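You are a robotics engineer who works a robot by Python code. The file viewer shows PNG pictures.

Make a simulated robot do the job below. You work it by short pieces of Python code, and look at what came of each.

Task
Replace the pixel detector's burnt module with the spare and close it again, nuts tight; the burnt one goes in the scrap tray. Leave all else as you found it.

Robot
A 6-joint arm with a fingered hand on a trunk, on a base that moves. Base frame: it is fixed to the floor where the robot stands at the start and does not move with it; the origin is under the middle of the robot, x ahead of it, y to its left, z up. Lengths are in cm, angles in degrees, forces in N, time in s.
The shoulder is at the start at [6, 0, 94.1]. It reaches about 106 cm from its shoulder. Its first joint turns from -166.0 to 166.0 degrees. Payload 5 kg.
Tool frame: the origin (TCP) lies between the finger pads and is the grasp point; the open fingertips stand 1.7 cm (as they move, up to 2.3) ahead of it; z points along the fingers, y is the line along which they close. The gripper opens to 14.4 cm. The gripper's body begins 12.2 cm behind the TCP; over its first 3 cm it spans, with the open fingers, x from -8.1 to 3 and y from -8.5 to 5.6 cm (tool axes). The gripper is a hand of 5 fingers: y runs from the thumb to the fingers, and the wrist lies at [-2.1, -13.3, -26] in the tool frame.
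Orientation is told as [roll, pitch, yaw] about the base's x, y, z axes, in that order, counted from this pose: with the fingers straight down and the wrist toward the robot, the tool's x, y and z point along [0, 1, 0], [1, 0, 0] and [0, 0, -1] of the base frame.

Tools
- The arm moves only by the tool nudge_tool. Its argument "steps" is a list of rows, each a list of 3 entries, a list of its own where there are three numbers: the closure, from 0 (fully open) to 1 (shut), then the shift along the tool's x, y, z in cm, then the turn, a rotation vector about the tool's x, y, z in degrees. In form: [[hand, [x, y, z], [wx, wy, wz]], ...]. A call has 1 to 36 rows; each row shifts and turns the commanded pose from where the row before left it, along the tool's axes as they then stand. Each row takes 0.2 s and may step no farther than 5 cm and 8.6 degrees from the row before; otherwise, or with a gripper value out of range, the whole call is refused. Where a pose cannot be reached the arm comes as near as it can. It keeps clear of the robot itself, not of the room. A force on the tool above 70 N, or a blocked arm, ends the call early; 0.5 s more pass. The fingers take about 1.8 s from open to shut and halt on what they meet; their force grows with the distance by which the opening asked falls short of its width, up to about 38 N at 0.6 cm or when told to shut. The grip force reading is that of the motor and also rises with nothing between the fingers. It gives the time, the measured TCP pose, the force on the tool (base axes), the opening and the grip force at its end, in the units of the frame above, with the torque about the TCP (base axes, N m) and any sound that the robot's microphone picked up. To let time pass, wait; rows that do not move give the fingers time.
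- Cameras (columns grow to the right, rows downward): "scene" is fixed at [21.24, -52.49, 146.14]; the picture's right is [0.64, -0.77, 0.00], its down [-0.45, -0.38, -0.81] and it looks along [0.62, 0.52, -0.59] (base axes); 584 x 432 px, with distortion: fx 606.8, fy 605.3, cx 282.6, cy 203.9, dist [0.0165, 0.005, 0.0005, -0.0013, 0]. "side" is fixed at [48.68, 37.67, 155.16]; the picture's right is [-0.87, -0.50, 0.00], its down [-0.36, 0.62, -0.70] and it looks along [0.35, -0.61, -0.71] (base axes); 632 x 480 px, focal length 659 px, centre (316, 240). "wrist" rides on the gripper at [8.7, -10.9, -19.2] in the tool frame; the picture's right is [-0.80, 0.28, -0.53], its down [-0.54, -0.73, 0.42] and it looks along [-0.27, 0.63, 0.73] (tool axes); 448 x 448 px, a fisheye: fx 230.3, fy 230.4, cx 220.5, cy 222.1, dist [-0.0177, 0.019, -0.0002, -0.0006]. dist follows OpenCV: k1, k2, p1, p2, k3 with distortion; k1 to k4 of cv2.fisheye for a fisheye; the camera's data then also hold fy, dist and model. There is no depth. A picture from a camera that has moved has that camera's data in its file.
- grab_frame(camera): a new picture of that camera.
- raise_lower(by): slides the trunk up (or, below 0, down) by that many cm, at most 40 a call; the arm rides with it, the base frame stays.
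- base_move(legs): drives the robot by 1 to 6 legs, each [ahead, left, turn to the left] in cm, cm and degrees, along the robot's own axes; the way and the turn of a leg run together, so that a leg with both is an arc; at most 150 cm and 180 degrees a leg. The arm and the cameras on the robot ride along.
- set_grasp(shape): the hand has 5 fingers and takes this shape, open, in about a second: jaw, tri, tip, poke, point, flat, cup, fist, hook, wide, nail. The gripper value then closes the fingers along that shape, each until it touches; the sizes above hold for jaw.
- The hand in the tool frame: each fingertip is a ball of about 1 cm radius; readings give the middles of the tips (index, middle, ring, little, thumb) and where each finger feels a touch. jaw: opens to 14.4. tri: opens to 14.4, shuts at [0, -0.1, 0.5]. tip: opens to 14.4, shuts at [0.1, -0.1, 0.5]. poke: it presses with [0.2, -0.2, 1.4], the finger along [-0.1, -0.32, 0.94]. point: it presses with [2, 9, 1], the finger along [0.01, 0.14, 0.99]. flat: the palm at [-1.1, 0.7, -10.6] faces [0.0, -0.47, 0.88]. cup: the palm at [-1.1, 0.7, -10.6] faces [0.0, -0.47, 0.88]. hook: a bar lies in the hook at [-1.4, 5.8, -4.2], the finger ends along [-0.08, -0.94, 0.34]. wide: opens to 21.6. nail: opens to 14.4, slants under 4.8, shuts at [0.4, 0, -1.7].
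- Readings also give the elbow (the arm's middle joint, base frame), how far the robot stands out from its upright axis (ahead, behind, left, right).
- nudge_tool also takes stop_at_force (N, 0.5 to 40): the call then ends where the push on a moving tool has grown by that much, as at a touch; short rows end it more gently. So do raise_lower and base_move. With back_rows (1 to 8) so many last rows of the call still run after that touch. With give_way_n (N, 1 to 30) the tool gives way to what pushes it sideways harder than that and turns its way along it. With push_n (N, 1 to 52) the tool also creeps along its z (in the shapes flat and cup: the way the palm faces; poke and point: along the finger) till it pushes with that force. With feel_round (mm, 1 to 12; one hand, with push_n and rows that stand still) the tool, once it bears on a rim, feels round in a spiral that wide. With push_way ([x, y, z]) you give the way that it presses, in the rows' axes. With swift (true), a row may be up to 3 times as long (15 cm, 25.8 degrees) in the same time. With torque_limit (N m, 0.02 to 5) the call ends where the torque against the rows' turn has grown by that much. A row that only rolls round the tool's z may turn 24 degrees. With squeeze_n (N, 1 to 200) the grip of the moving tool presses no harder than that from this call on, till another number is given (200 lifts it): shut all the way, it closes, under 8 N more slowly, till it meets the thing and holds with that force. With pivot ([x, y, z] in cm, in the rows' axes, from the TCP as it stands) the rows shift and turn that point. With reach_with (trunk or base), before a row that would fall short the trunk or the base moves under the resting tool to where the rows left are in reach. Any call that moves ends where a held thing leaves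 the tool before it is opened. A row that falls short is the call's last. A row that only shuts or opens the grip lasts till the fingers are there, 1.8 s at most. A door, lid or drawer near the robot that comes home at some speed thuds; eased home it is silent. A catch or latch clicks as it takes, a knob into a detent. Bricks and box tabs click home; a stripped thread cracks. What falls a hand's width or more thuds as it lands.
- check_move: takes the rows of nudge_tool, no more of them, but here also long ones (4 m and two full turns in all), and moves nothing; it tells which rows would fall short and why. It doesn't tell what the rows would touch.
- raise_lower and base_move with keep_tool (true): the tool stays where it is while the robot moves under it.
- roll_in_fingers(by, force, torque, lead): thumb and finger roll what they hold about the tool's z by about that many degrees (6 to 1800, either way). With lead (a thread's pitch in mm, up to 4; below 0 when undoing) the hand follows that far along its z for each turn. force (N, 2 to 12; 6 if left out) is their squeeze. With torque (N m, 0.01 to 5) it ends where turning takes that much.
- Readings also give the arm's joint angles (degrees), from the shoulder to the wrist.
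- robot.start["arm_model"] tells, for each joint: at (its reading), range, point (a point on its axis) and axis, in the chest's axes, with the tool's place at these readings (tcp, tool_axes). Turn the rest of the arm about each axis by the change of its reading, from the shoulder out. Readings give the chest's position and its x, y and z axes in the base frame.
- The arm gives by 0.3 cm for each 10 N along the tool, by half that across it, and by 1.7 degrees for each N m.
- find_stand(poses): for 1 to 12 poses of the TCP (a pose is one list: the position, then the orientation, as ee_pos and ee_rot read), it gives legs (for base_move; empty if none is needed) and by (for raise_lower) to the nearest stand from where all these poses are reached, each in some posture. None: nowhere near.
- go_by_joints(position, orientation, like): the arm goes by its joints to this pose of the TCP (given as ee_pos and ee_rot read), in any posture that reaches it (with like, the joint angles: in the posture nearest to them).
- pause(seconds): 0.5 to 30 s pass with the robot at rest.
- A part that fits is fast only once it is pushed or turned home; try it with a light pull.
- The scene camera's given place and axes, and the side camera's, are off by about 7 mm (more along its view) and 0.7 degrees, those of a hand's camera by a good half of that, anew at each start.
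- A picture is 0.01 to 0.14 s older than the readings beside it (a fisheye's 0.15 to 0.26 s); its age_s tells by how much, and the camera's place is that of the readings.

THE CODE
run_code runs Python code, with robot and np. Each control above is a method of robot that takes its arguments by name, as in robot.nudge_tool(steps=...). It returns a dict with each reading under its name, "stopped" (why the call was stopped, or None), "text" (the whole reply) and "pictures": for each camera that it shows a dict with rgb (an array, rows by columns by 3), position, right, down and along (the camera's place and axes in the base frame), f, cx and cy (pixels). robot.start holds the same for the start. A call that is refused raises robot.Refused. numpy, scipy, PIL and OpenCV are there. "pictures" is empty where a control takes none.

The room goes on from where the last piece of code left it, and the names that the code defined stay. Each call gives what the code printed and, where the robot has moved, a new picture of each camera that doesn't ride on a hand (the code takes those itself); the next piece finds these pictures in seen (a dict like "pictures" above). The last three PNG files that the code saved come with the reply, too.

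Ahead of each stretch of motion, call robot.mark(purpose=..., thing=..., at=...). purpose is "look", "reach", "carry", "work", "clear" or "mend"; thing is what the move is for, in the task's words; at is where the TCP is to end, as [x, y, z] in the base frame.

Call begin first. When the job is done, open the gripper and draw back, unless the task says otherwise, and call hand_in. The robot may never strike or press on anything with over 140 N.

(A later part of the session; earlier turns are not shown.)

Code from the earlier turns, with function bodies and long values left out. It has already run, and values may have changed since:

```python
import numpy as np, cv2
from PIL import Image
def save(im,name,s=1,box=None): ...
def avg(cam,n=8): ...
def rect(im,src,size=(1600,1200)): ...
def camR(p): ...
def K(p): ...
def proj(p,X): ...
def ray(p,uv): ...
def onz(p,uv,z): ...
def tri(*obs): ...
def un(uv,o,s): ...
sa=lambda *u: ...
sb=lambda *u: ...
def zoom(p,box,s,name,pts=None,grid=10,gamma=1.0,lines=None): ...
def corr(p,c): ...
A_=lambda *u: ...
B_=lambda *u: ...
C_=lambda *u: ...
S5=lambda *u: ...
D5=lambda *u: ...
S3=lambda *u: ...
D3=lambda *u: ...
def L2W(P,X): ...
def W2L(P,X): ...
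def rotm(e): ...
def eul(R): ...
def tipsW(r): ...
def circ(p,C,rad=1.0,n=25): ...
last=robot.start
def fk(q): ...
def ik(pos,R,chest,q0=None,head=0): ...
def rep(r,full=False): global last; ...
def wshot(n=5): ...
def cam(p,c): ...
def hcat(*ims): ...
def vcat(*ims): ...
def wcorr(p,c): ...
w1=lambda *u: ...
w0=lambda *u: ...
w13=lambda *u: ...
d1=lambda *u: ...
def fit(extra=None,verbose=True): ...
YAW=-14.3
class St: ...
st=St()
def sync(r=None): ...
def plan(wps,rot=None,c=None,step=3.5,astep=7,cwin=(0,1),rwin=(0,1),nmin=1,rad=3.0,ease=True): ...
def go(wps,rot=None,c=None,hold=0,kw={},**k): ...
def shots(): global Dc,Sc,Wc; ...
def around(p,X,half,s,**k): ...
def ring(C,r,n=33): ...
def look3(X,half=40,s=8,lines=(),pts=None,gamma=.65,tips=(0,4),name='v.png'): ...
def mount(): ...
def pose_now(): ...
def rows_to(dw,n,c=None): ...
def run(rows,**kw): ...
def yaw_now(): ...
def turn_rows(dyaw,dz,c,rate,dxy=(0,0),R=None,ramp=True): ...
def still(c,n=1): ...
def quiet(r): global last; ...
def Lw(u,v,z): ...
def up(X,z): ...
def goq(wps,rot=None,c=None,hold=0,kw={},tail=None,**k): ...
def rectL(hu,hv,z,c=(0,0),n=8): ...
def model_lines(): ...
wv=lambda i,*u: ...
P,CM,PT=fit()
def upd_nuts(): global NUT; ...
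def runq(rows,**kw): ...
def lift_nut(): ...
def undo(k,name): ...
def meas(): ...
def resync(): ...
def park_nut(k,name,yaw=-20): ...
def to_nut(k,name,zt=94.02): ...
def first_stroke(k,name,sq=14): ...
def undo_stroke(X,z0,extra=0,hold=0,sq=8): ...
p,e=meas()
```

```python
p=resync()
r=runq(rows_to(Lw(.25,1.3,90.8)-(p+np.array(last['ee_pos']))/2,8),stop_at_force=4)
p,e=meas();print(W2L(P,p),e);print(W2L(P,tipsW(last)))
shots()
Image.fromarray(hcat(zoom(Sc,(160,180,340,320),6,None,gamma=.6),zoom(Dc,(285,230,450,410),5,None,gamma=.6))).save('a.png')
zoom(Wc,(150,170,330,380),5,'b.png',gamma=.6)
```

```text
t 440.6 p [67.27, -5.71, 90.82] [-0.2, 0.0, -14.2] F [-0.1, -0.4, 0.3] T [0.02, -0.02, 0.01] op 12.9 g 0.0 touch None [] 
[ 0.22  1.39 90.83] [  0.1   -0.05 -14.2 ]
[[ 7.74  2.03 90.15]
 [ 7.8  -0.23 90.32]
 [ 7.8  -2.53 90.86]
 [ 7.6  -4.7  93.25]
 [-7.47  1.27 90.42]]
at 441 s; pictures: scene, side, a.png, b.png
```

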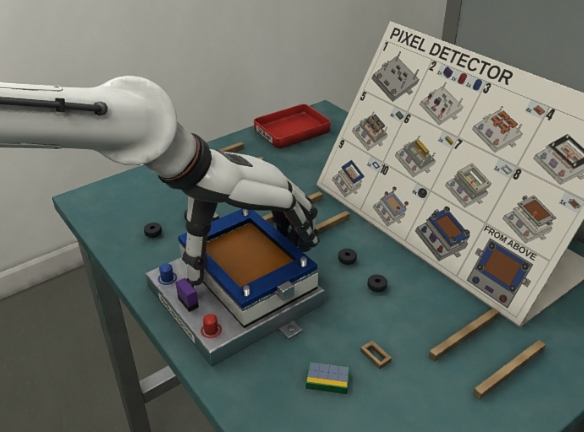

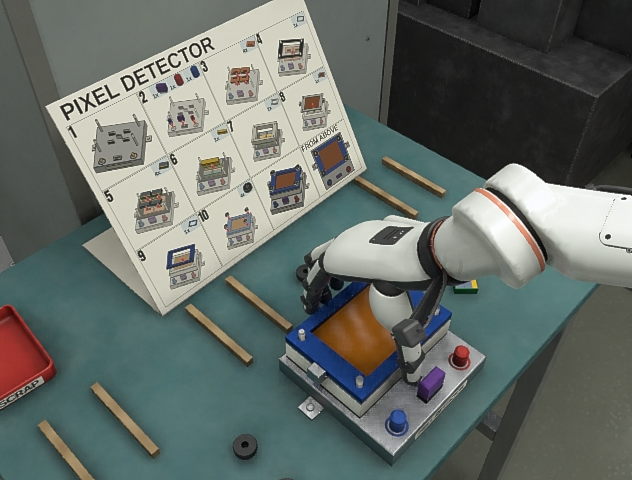

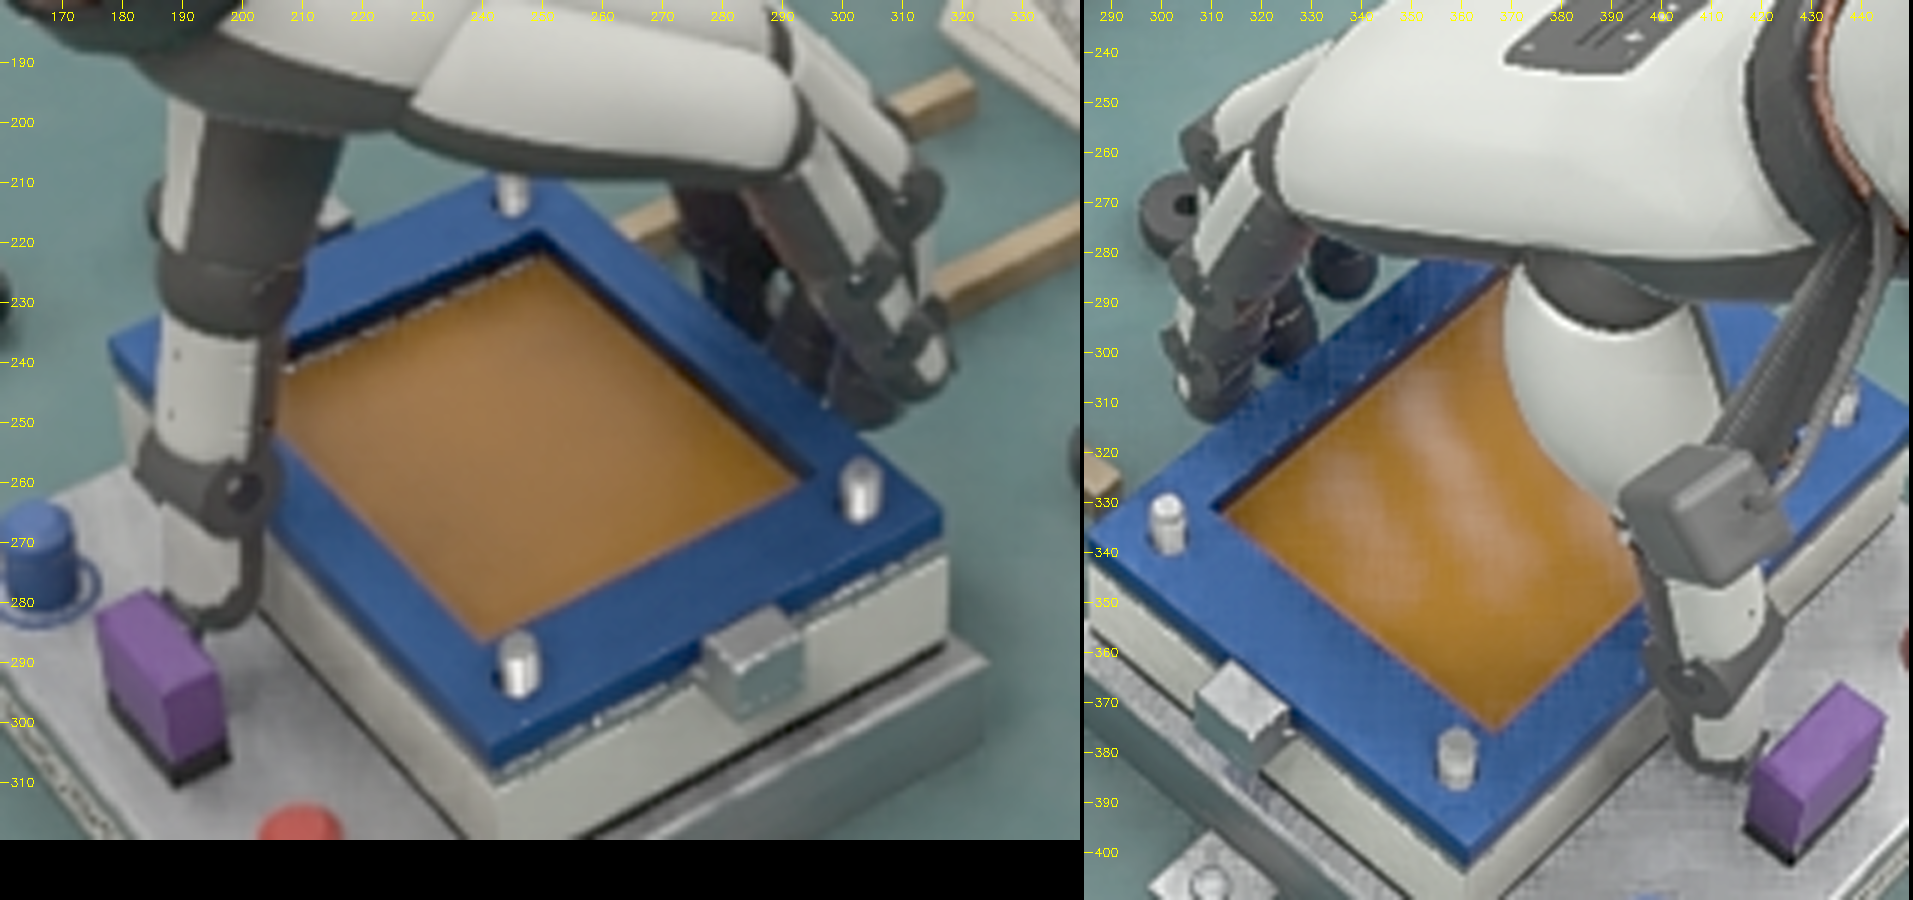

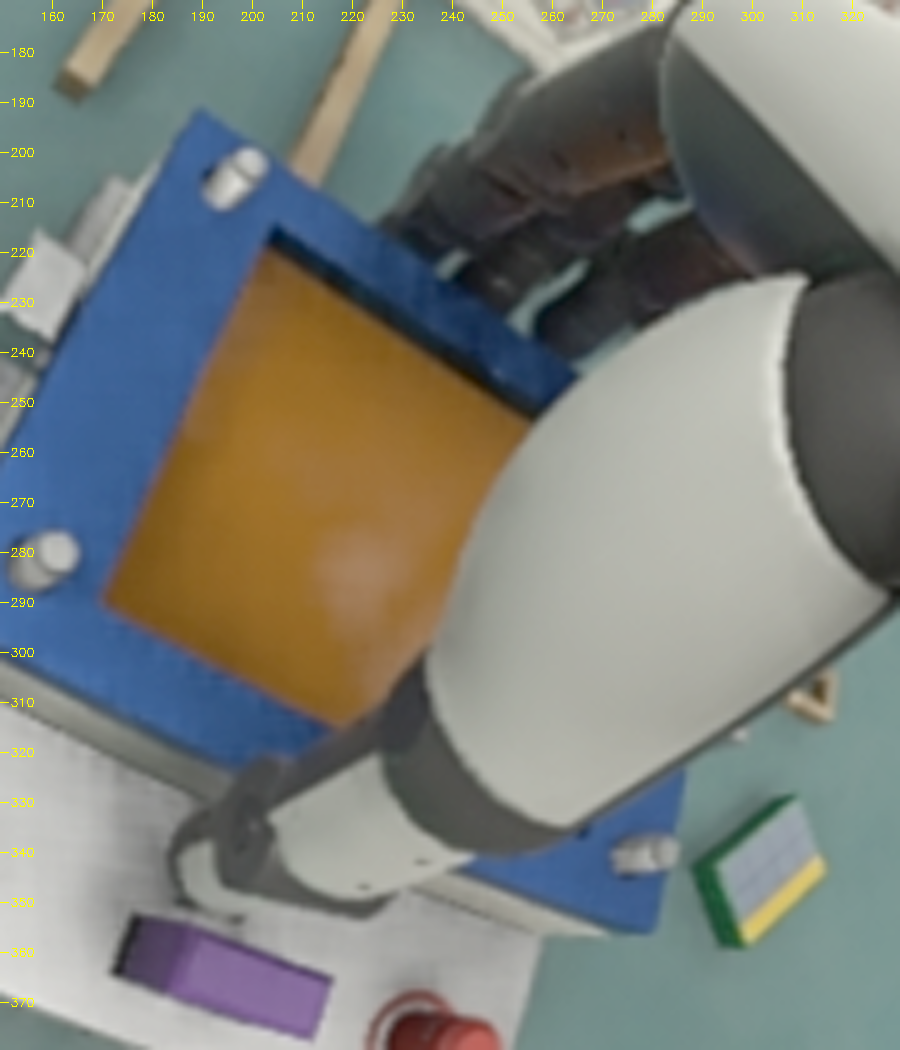

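```python
def touchL():
    R=rotm(last['ee_rot']);return [None if t is None else W2L(P,np.array(last['ee_pos'])+R@np.array(t)).round(2).tolist() for t in (last.get('touch') or [])]
r=runq(rows_to(Lw(-.08,0,0)-Lw(0,0,0),1)+still(1,3),squeeze_n=16)
print(touchL());print(W2L(P,tipsW(last)))
shots()
Image.fromarray(hcat(zoom(Sc,(160,180,340,320),6,None,gamma=.6),zoom(Dc,(285,230,450,410),5,None,gamma=.6))).save('a.png')
```

```text
t 442.2 p [67.22, -5.76, 90.83] [-0.2, -0.1, -14.0] F [1.14, -0.83, 1.44] T [-0.04, -0.03, 0.1] op 11.7 g 15.4 touch [[0.8, 5.64, 0.53], [-1.6, 5.64, 0.55], [-3.84, 5.75, 0.09], [-5.97, 5.78, -1.29], [-0.09, -6.31, 0.16]] [] 
[[5.87, 2.1, 90.31], [5.88, -0.3, 90.3], [6.0, -2.54, 90.76], [6.03, -4.66, 92.15], [-6.08, 1.16, 90.66]]
[[ 6.61  2.06 90.26]
 [ 6.79 -0.25 90.33]
 [ 6.67 -2.6  90.73]
 [ 6.35 -4.73 92.69]
 [-6.89  1.27 90.36]]
at 442 s; pictures: scene, side, a.png
```

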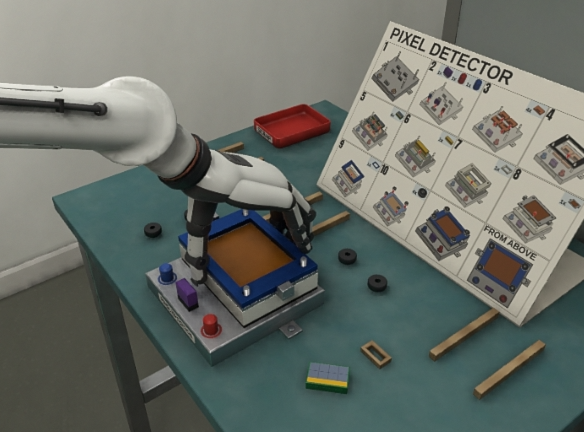

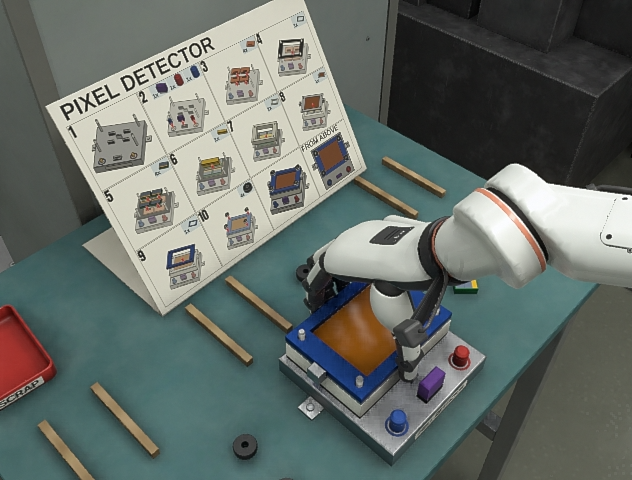

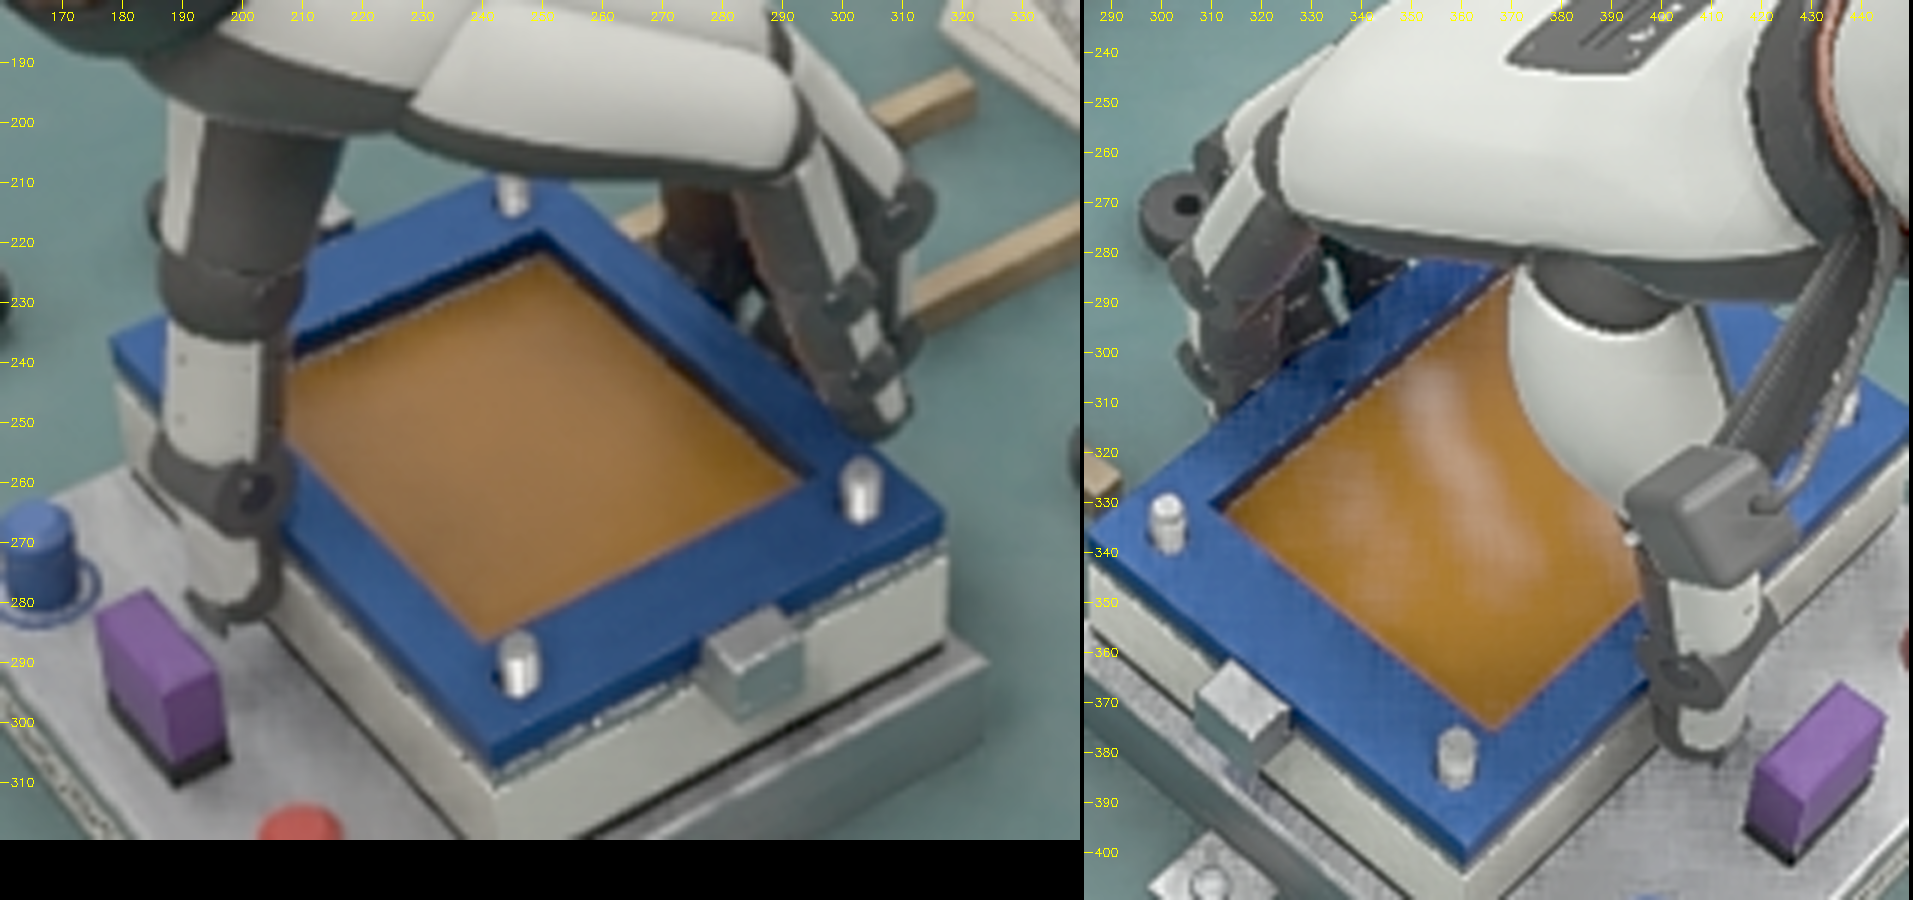

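```python
robot.mark(purpose='mend',thing='the cover stack (blue frame, window, white spacer)',at=[float(v) for v in Lw(.2,.3,90.5)])
runq(still(.1),squeeze_n=16);print(W2L(P,tipsW(last)))
resync()
goq([Lw(.2,1.3,93.5),Lw(.2,.3,95.3)],rot=[0,0,P['yaw']],step=2,rad=1)
rep(robot.set_grasp(shape='tri'));st.c=0
resync()
goq([Lw(.2,.3,94.0)],rot=[0,0,P['yaw']],c=.095,cwin=(0,.3),nmin=3,hold=1)
p,e=meas();print(W2L(P,p),e);print(last['fingertips']);print(W2L(P,tipsW(last)))
```

```text
t 443.6 p [67.17, -5.69, 90.69] [-0.2, 0.0, -14.2] F [1.06, -0.47, 0.77] T [-0.05, 0.01, -0.04] op 12.93 g 0.1 touch None [] 
[[ 7.64  2.23 90.09]
 [ 7.6  -0.2  90.1 ]
 [ 7.7  -2.64 90.67]
 [ 7.71 -4.63 93.05]
 [-7.4   1.29 90.28]]
t 445.4 p [67.29, -6.51, 95.35] [-0.2, 0.0, -14.2] F [0.0, 0.1, 0.3] T [0.02, -0.01, -0.01] op 12.98 g 0.0 touch None [] 
clock: 446.3 | ee_pos: [67.27, -6.51, 95.38] | ee_rot: [-0.3, -0.1, -14.3] | force: [-1.0, 0.2, 0.2] | torque: [-0.01, -0.01, 0.02] | opening: 14.31 | grip_force: 0.1 | shape: tri | fingertips: [[1.35, 8.1, 0.51], [-1.28, 8.18, 0.65], [-3.58, -0.97, -7.48], [-5.2, -1.27, -8.31], [-0.04, -8.19, 0.28]]
t 447.6 p [66.88, -6.66, 94.03] [-0.1, -0.2, -14.3] F [0.8, -0.2, 0.5] T [0.03, 0.0, 0.01] op 12.97 g 0.1 touch None [] 
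[ 0.06  0.32 94.08] [  0.04   0.03 -14.22]
[[1.28, 7.33, 0.69], [-1.33, 7.01, 0.69], [-3.51, -1.02, -8.3], [-5.04, -1.06, -8.96], [0.0, -6.47, 0.7]]
[[  7.46   1.6   93.36]
 [  7.13  -1.01  93.37]
 [ -0.93  -3.17 102.33]
 [ -0.97  -4.7  103.  ]
 [ -6.35   0.33  93.31]]
at 448 s; pictures: scene, side
```

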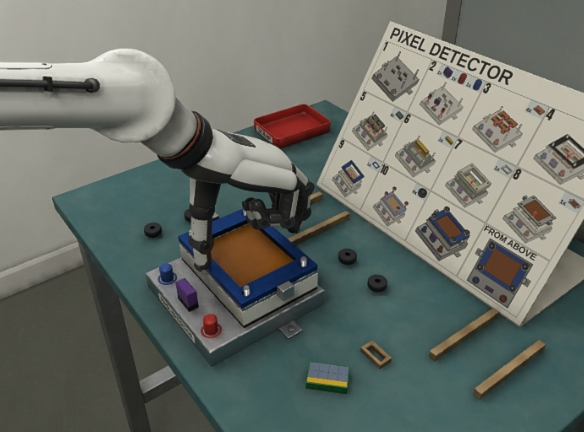

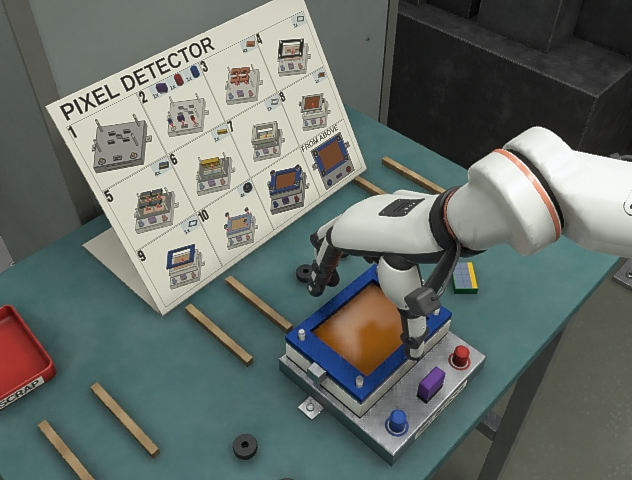

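```python
rep(robot.pause(seconds=.5));print(W2L(P,tipsW(last)))
shots()
look3(Lw(0,0,92),half=80,s=4,lines=model_lines()[:2],tips=(0,1,4),name='b.png')
```

```text
clock: 448.1 | ee_pos: [66.88, -6.66, 94.03] | ee_rot: [-0.1, -0.2, -14.3] | force: [-0.5, -0.1, -0.3] | mean force: [0.35, -0.08, -0.29] | torque: [0.0, 0.01, 0.03] | opening: 13.05 | grip_force: 0.1 | shape: tri | fingertips: [[1.2, 7.48, 0.61], [-1.25, 7.47, 0.66], [-3.54, -1.02, -7.92], [-5.07, -1.19, -8.87], [-0.01, -7.67, 0.37]]
[[  7.61   1.52  93.44]
 [  7.59  -0.93  93.4 ]
 [ -0.93  -3.2  101.95]
 [ -1.1   -4.73 102.9 ]
 [ -7.55   0.32  93.63]]
box (166, 170, 326, 330) s 4
box (290, 244, 450, 404) s 4
box (133, 198, 293, 358) s 4
at 448 s; pictures: scene, side, b.png
```

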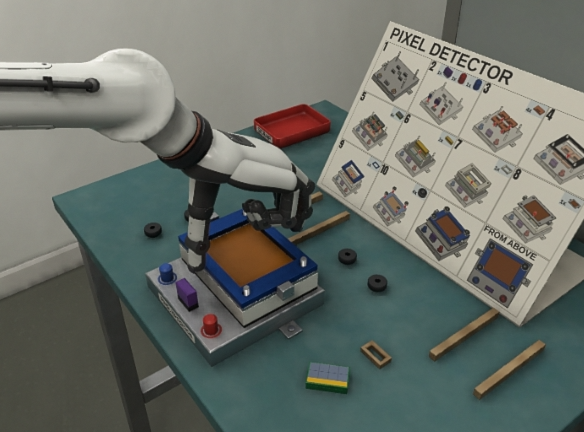

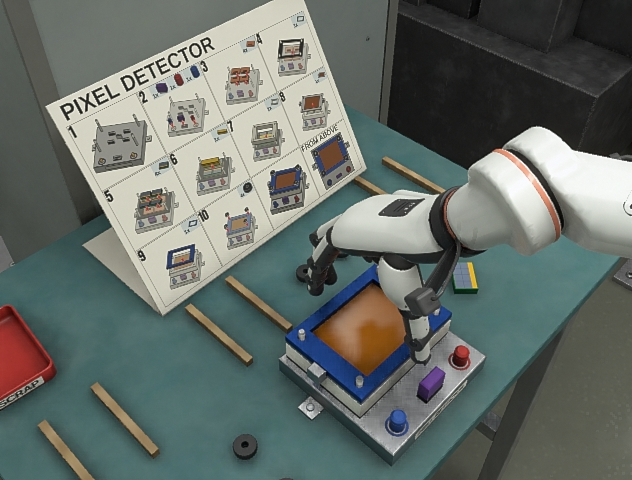

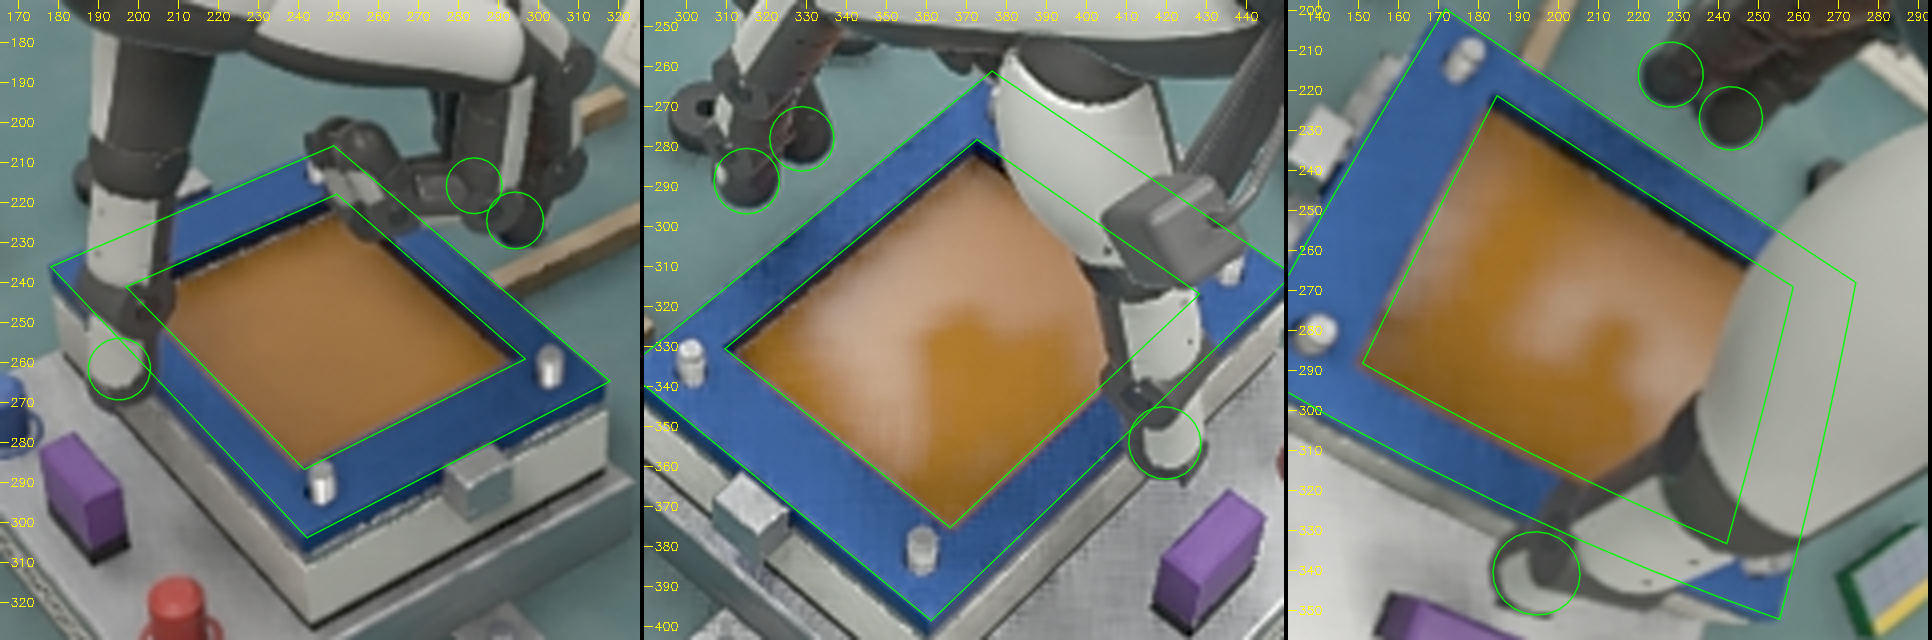

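```python
p,e=meas();p=(p+np.array(last['ee_pos']))/2
robot.mark(purpose='reach',thing='the cover stack (blue frame, window, white spacer)',at=[float(v) for v in Lw(.15,0,90.55)])
r=runq(rows_to(Lw(.17,0,90.55)-p,8),stop_at_force=4)
if not r['stopped']:
    r=runq(still(1,4),squeeze_n=18)
    print(touchL());print(W2L(P,tipsW(last)))
    p,e=meas();print(W2L(P,p),e)
shots()
look3(Lw(0,0,91),half=80,s=4,lines=model_lines()[:2],tips=None,name='b.png')
```

```text
t 450.2 p [66.99, -7.03, 90.5] [0.0, 0.1, -14.3] F [-0.1, 0.5, 1.0] T [0.0, 0.0, 0.06] op 13.06 g 0.0 touch [None, None, None, None, [0.1, -6.2, -1.62]] [] 
t 452.5 p [67.08, -7.14, 90.63] [-0.1, -0.1, -14.4] F [0.68, 0.1, 0.46] T [-0.01, 0.01, 0.08] op 11.71 g 18.5 touch [[1.26, 5.46, 0.42], [-1.12, 5.42, 0.54], None, None, [0.03, -6.48, -0.52]] [] 
[[5.9, 1.15, 90.22], [5.85, -1.23, 90.1], None, None, [-6.05, -0.05, 91.14]]
[[  6.61   1.16  90.06]
 [  6.71  -1.32  90.12]
 [ -0.34  -3.64  99.82]
 [ -0.38  -5.25 100.62]
 [ -6.8   -0.11  90.21]]
[ 0.23 -0.1  90.61] [  0.18   0.   -14.16]
box (166, 175, 326, 335) s 4
box (289, 249, 449, 409) s 4
box (142, 192, 302, 352) s 4
at 453 s; pictures: scene, side, b.png
```

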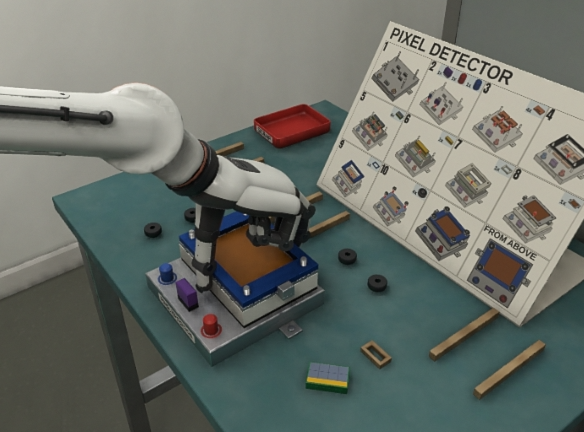

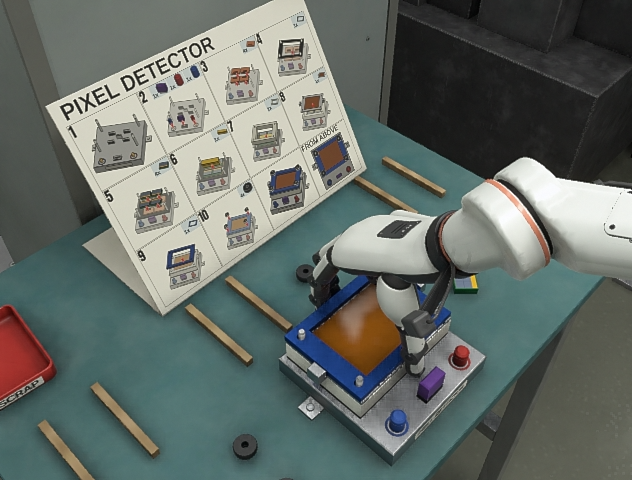

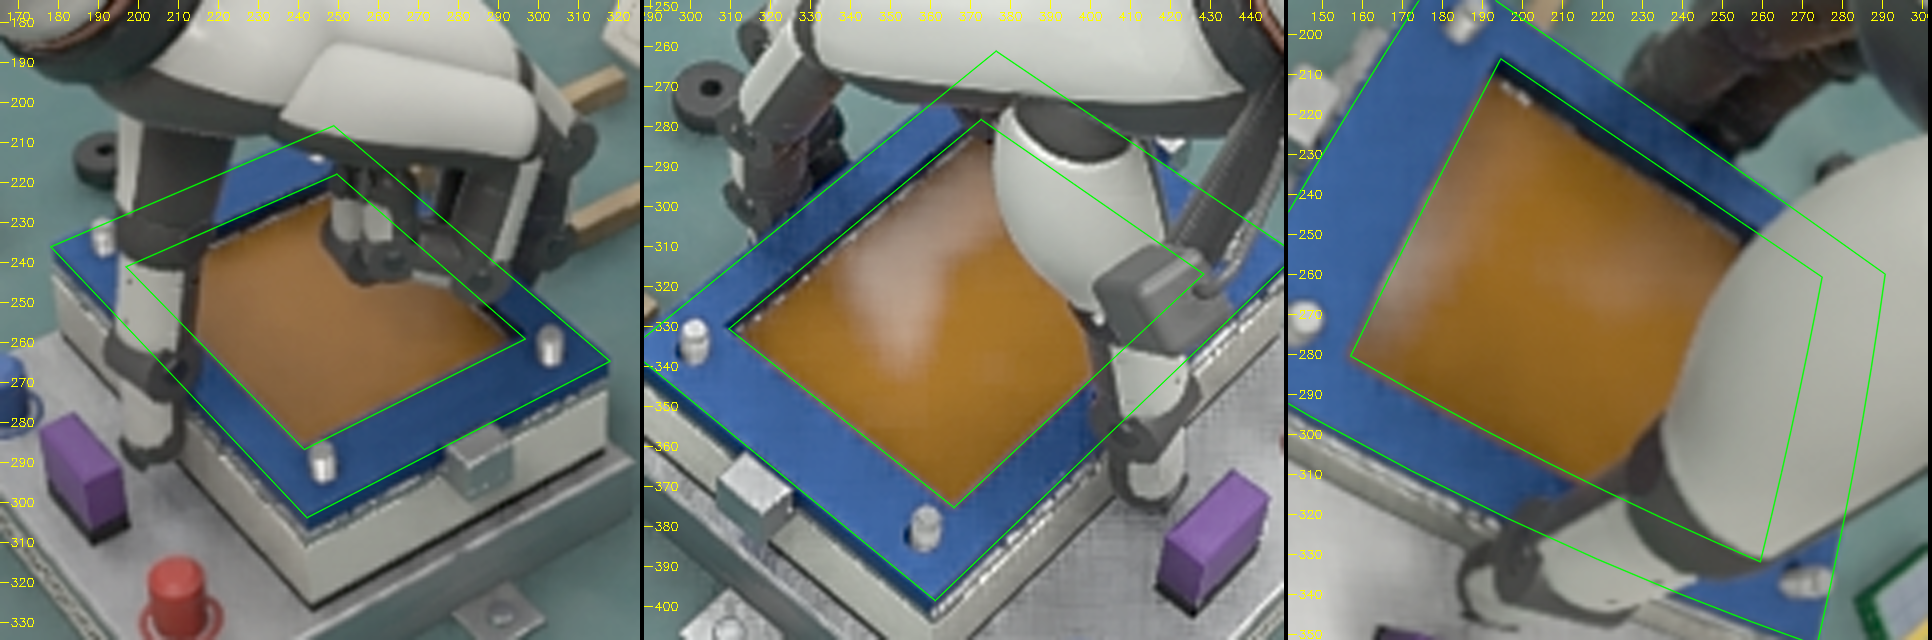

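```python
robot.mark(purpose='mend',thing='the cover stack (blue frame, window, white spacer)',at=[float(v) for v in Lw(.1,0,91.0)])
r=runq(still(.115)+rows_to(Lw(-.1,.05,.38)-Lw(0,0,0),2,c=.115)+still(1,4),squeeze_n=18)
print(touchL());print(W2L(P,tipsW(last)))
p,e=meas();print(W2L(P,p),e)
shots()
look3(Lw(0,0,91),half=80,s=4,lines=model_lines()[:2],tips=None,name='b.png')
```

```text
t 456.0 p [66.96, -7.06, 91.03] [-0.1, -0.1, -14.3] F [1.16, 0.19, 0.16] T [0.0, -0.03, -0.04] op 11.65 g 18.0 touch [[1.22, 5.74, 0.31], [-1.21, 5.62, 0.59], None, None, [-0.01, -6.43, 0.12]] [] 
[[6.04, 1.17, 90.73], [5.92, -1.26, 90.45], None, None, [-6.13, -0.05, 90.9]]
[[  6.74   1.16  90.42]
 [  6.69  -1.2   90.59]
 [ -0.59  -3.55  99.93]
 [ -0.73  -5.12 100.74]
 [ -6.93  -0.07  90.61]]
[ 0.18 -0.17 90.9 ] [  0.05  -0.06 -14.27]
box (166, 175, 326, 335) s 4
box (289, 249, 449, 409) s 4
box (140, 192, 300, 352) s 4
at 456 s; pictures: scene, side, b.png
```

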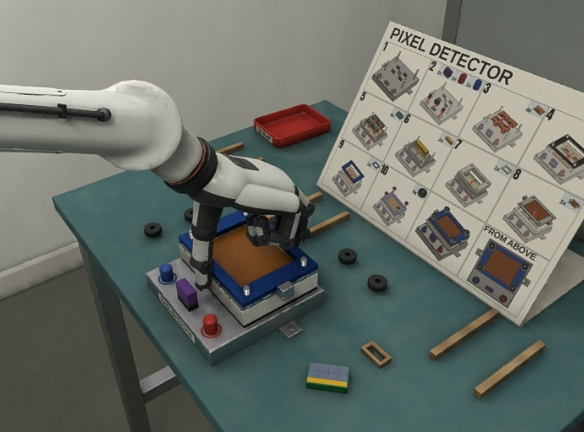

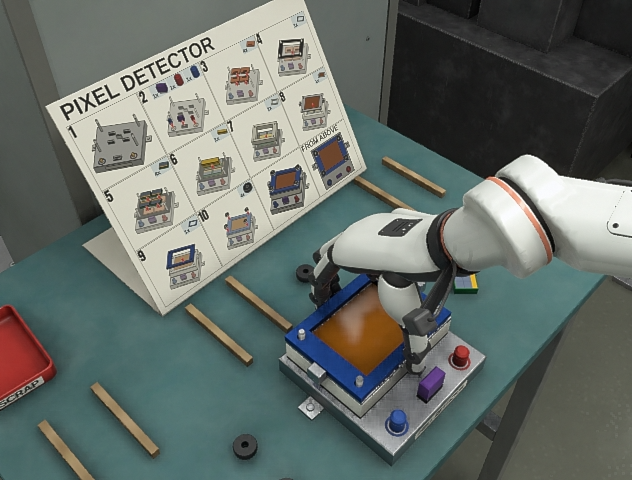

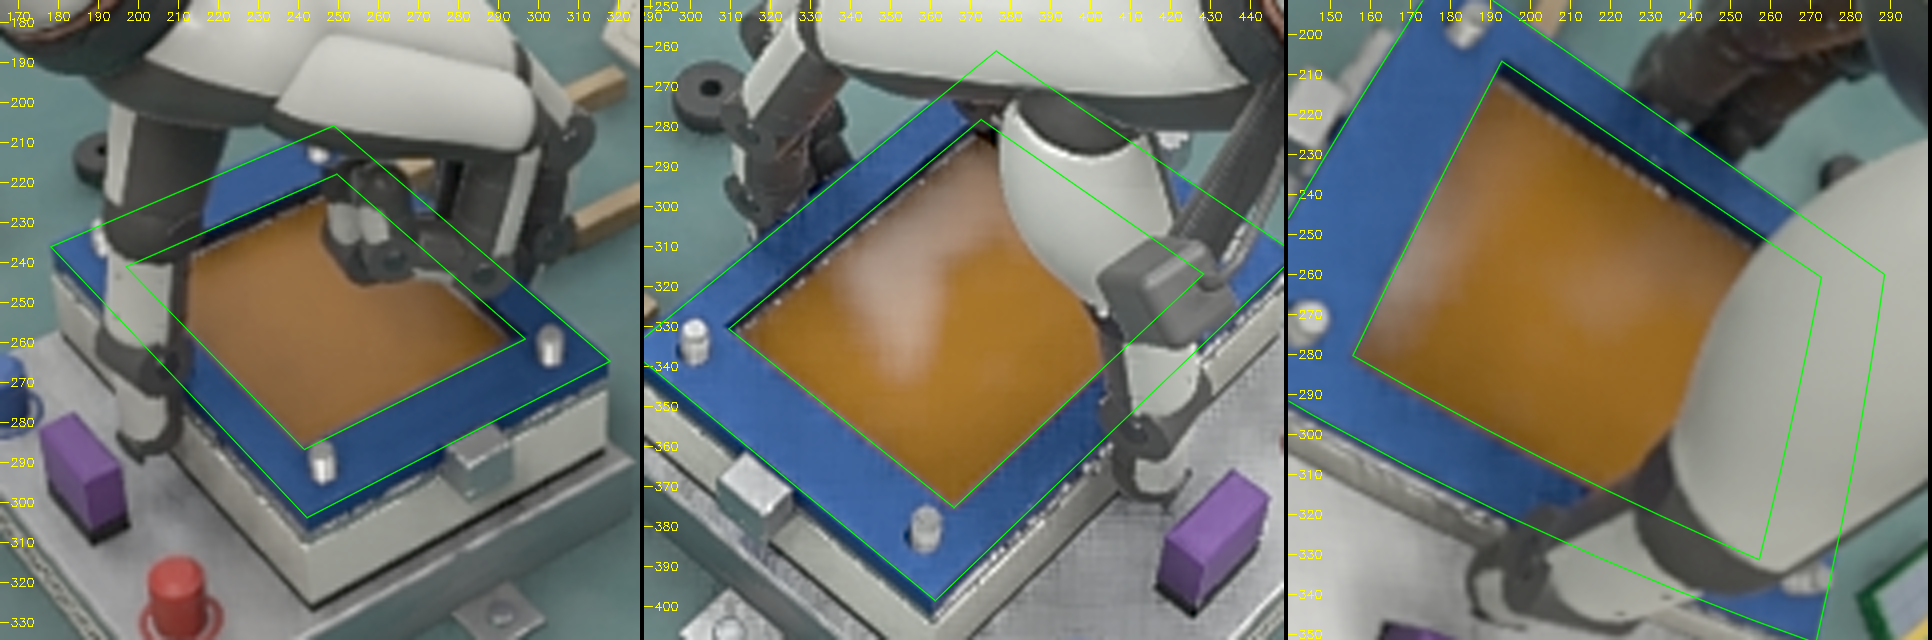

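```python
GS={'p':(meas()[0]+np.array(last['ee_pos']))/2,'rot':last['ee_rot'],'W':Wc,'S':Sc,'D':Dc}
RAILL=Lw(14.6,30.1,0)
print([ (k,W2L(P,v)) for k,v in PT.items() if k[0]=='L'])
robot.mark(purpose='carry',thing='the cover stack (blue frame, window, white spacer)',at=[float(v) for v in up(RAILL,89.1)])
r=runq(rows_to([0,0,1.5],6)+still(1,2),stop_at_force=14)
print(touchL())
shots()
look3(Lw(0,0,91),half=80,s=4,tips=None,name='b.png')
```

```text
[('L1f', array([20.64, 33.55, 85.98])), ('L2f', array([20.61, 26.5 , 85.98])), ('L2n', array([ 8.46, 26.46, 85.98])), ('L1n', array([ 8.63, 33.53, 85.98]))]
t 457.8 p [66.94, -6.99, 92.2] [-0.2, -0.1, -14.3] F [2.98, -1.25, -7.31] T [-0.01, -0.03, -0.05] op 11.71 g 17.8 touch [[1.21, 5.68, 0.38], [-1.23, 5.73, 0.42], None, None, [0.06, -6.29, 0.16]] [] 
[[5.94, 1.22, 91.83], [5.99, -1.22, 91.79], None, None, [-6.03, 0.08, 92.03]]
box (166, 175, 326, 335) s 4
box (289, 249, 449, 409) s 4
box (134, 195, 294, 355) s 4
at 458 s; pictures: scene, side, b.png
```

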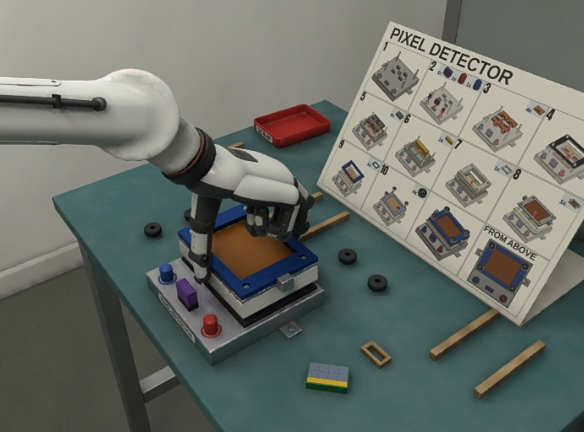

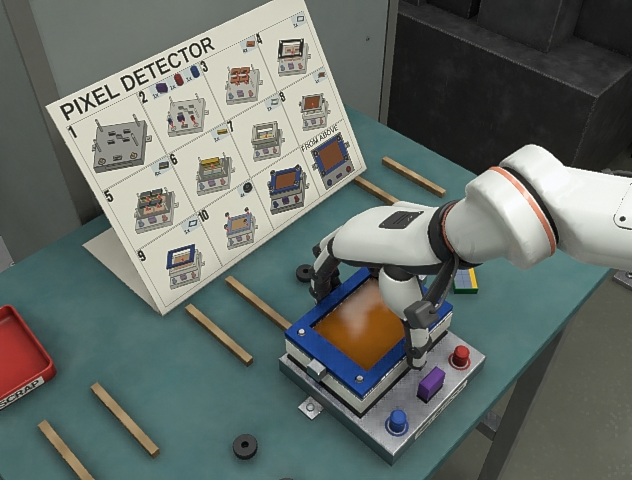

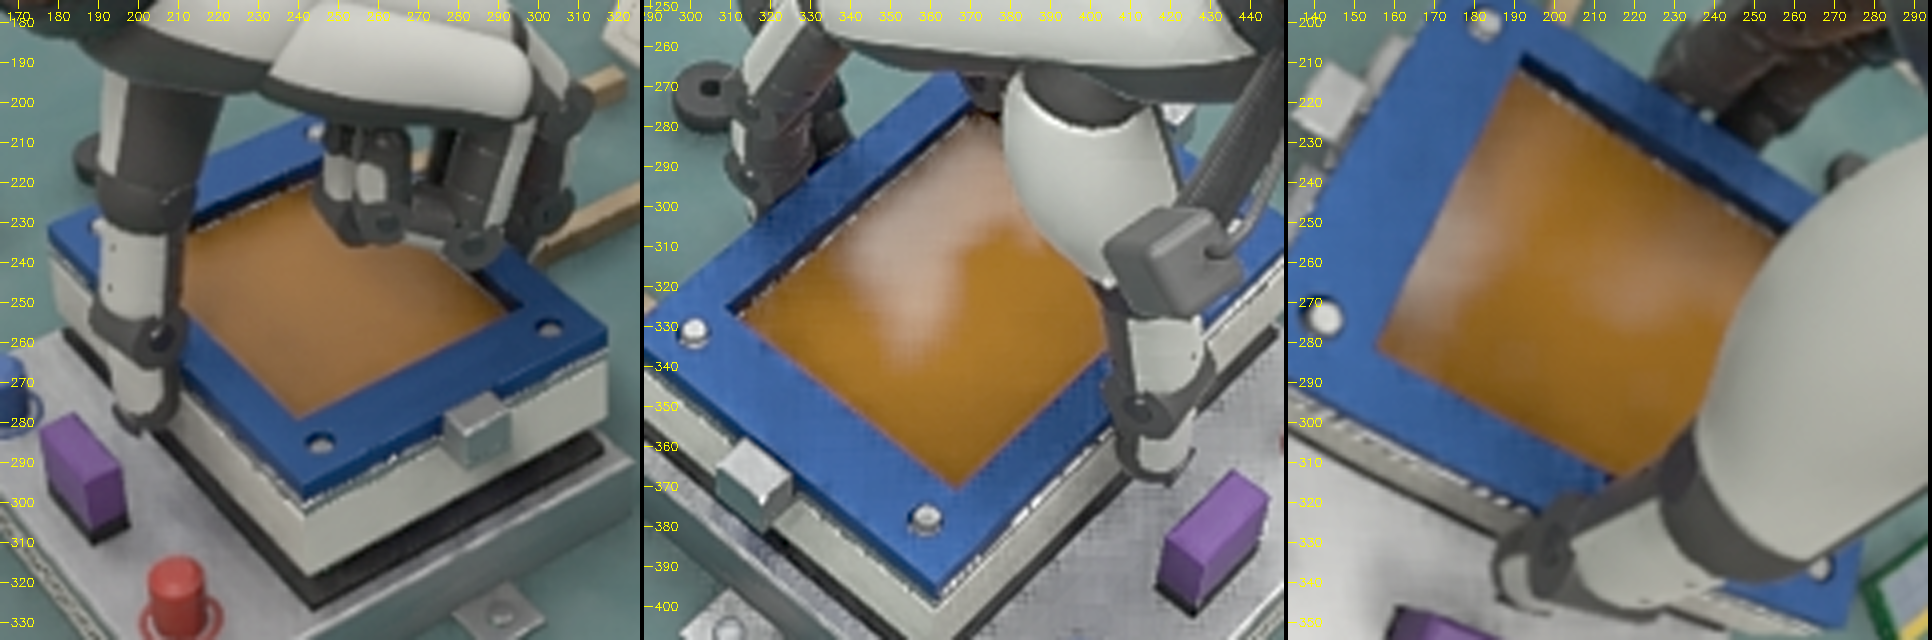

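```python
r=runq(rows_to([.06,-.03,.6],2)+rows_to([0,0,5.4],11)+still(1,3),stop_at_force=10)
print(touchL());p,e=meas();print(W2L(P,p),e)
shots();GS['W2']=Wc
look3(Lw(0,0,94),half=80,s=4,tips=None,name='b.png')
```

```text
t 461.2 p [66.86, -6.9, 98.33] [-0.3, -0.1, -14.2] F [0.03, 0.11, -6.37] T [0.01, -0.05, 0.04] op 11.74 g 18.1 touch [[1.27, 5.59, 0.4], [-1.3, 5.59, 0.47], None, None, [0.01, -6.32, 0.13]] [] 
[[5.75, 1.36, 97.93], [5.75, -1.21, 97.88], None, None, [-6.16, 0.09, 98.19]]
[ 0.2   0.17 98.42] [  0.04  -0.09 -14.25]
box (165, 159, 325, 319) s 4
box (291, 233, 451, 393) s 4
box (122, 203, 282, 363) s 4
at 461 s; pictures: scene, side, b.png
```

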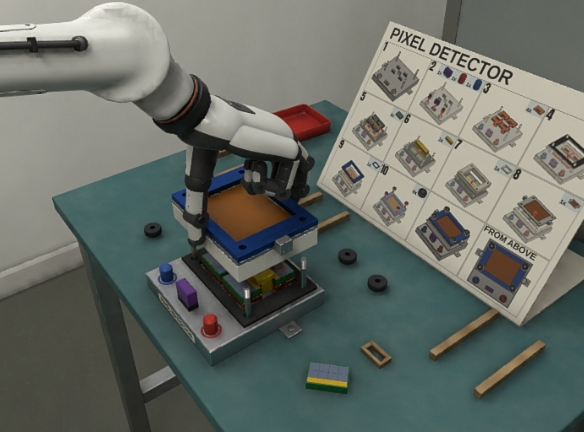

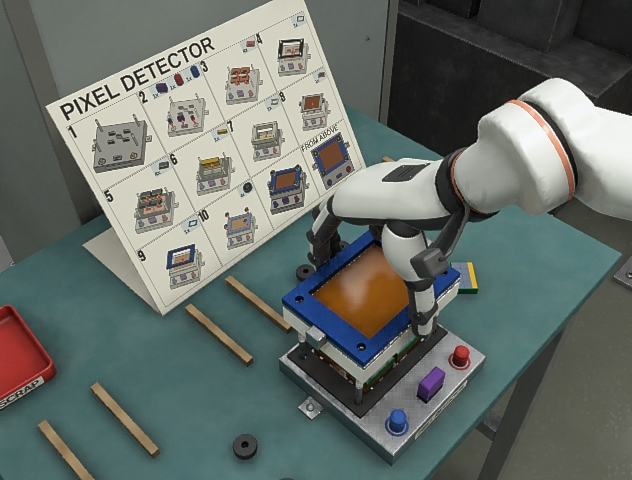

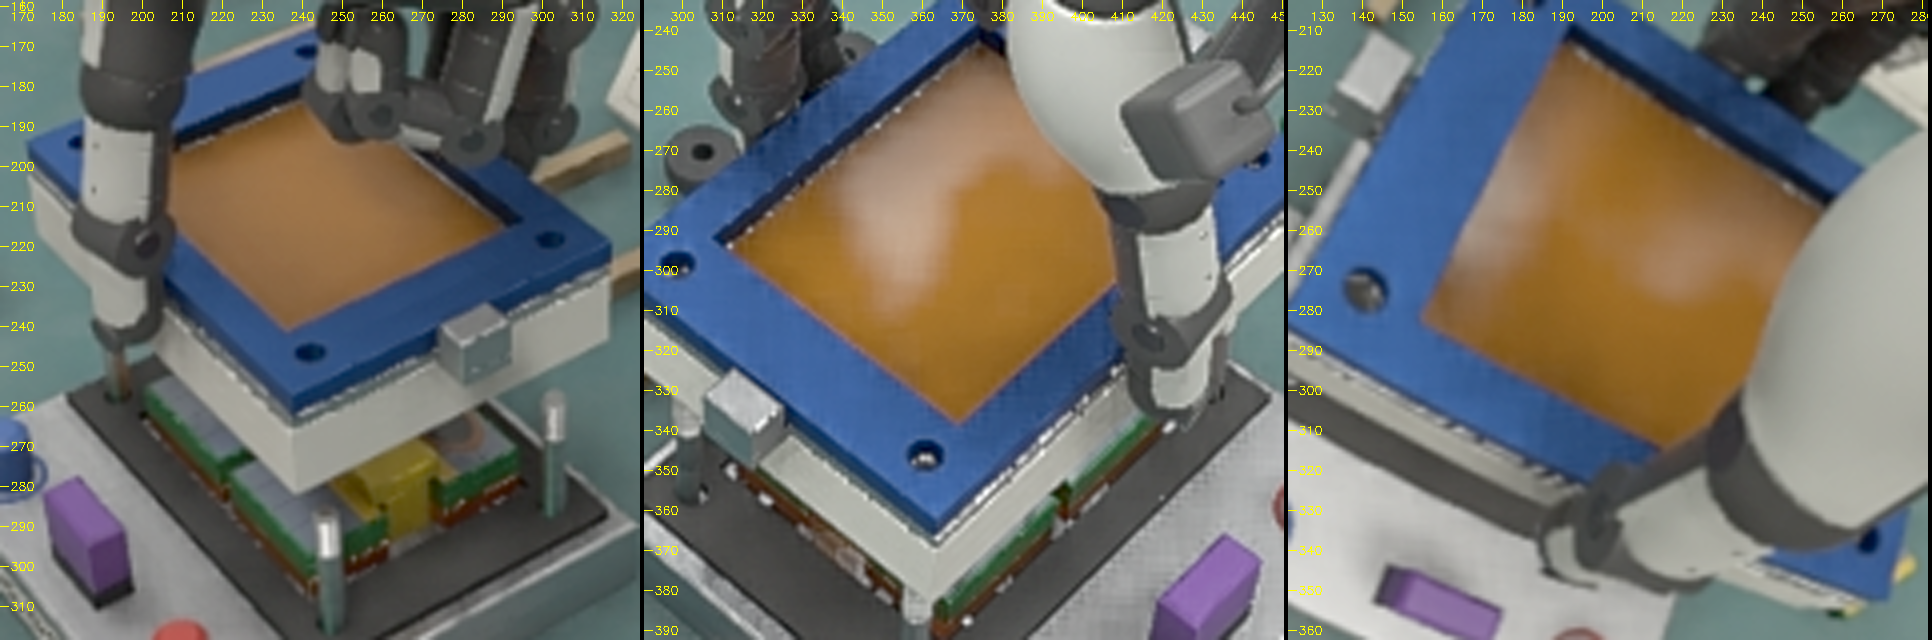

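```python
RAILL=Lw(14.6+.17,30.0,0)
resync();st.R=rotm([0,0,P['yaw']])
r=goq([up(RAILL,98.4),up(RAILL,90.2)],step=2.2,rad=5)
print(touchL());p,e=meas();print(W2L(P,p),e)
shots()
look3(up(RAILL,88),half=80,s=4,tips=None,name='b.png')
```

```text
t 467.0 p [88.5, 18.32, 90.03] [-0.3, -0.1, -14.2] F [-0.6, 0.7, -5.9] T [-0.01, -0.03, 0.01] op 11.72 g 18.2 touch [[1.33, 5.6, 0.35], [-1.37, 5.61, 0.46], None, None, [0.0, -6.4, 0.2]] [] 
[[20.53, 31.19, 89.68], [20.54, 28.49, 89.59], None, None, [8.53, 29.85, 89.82]]
[14.82 29.8  90.06] [ -0.11  -0.07 -14.22]
box (145, 71, 305, 231) s 4
box (12, 320, 172, 480) s 4
box (129, 196, 289, 356) s 4
at 467 s; pictures: scene, side, b.png
```

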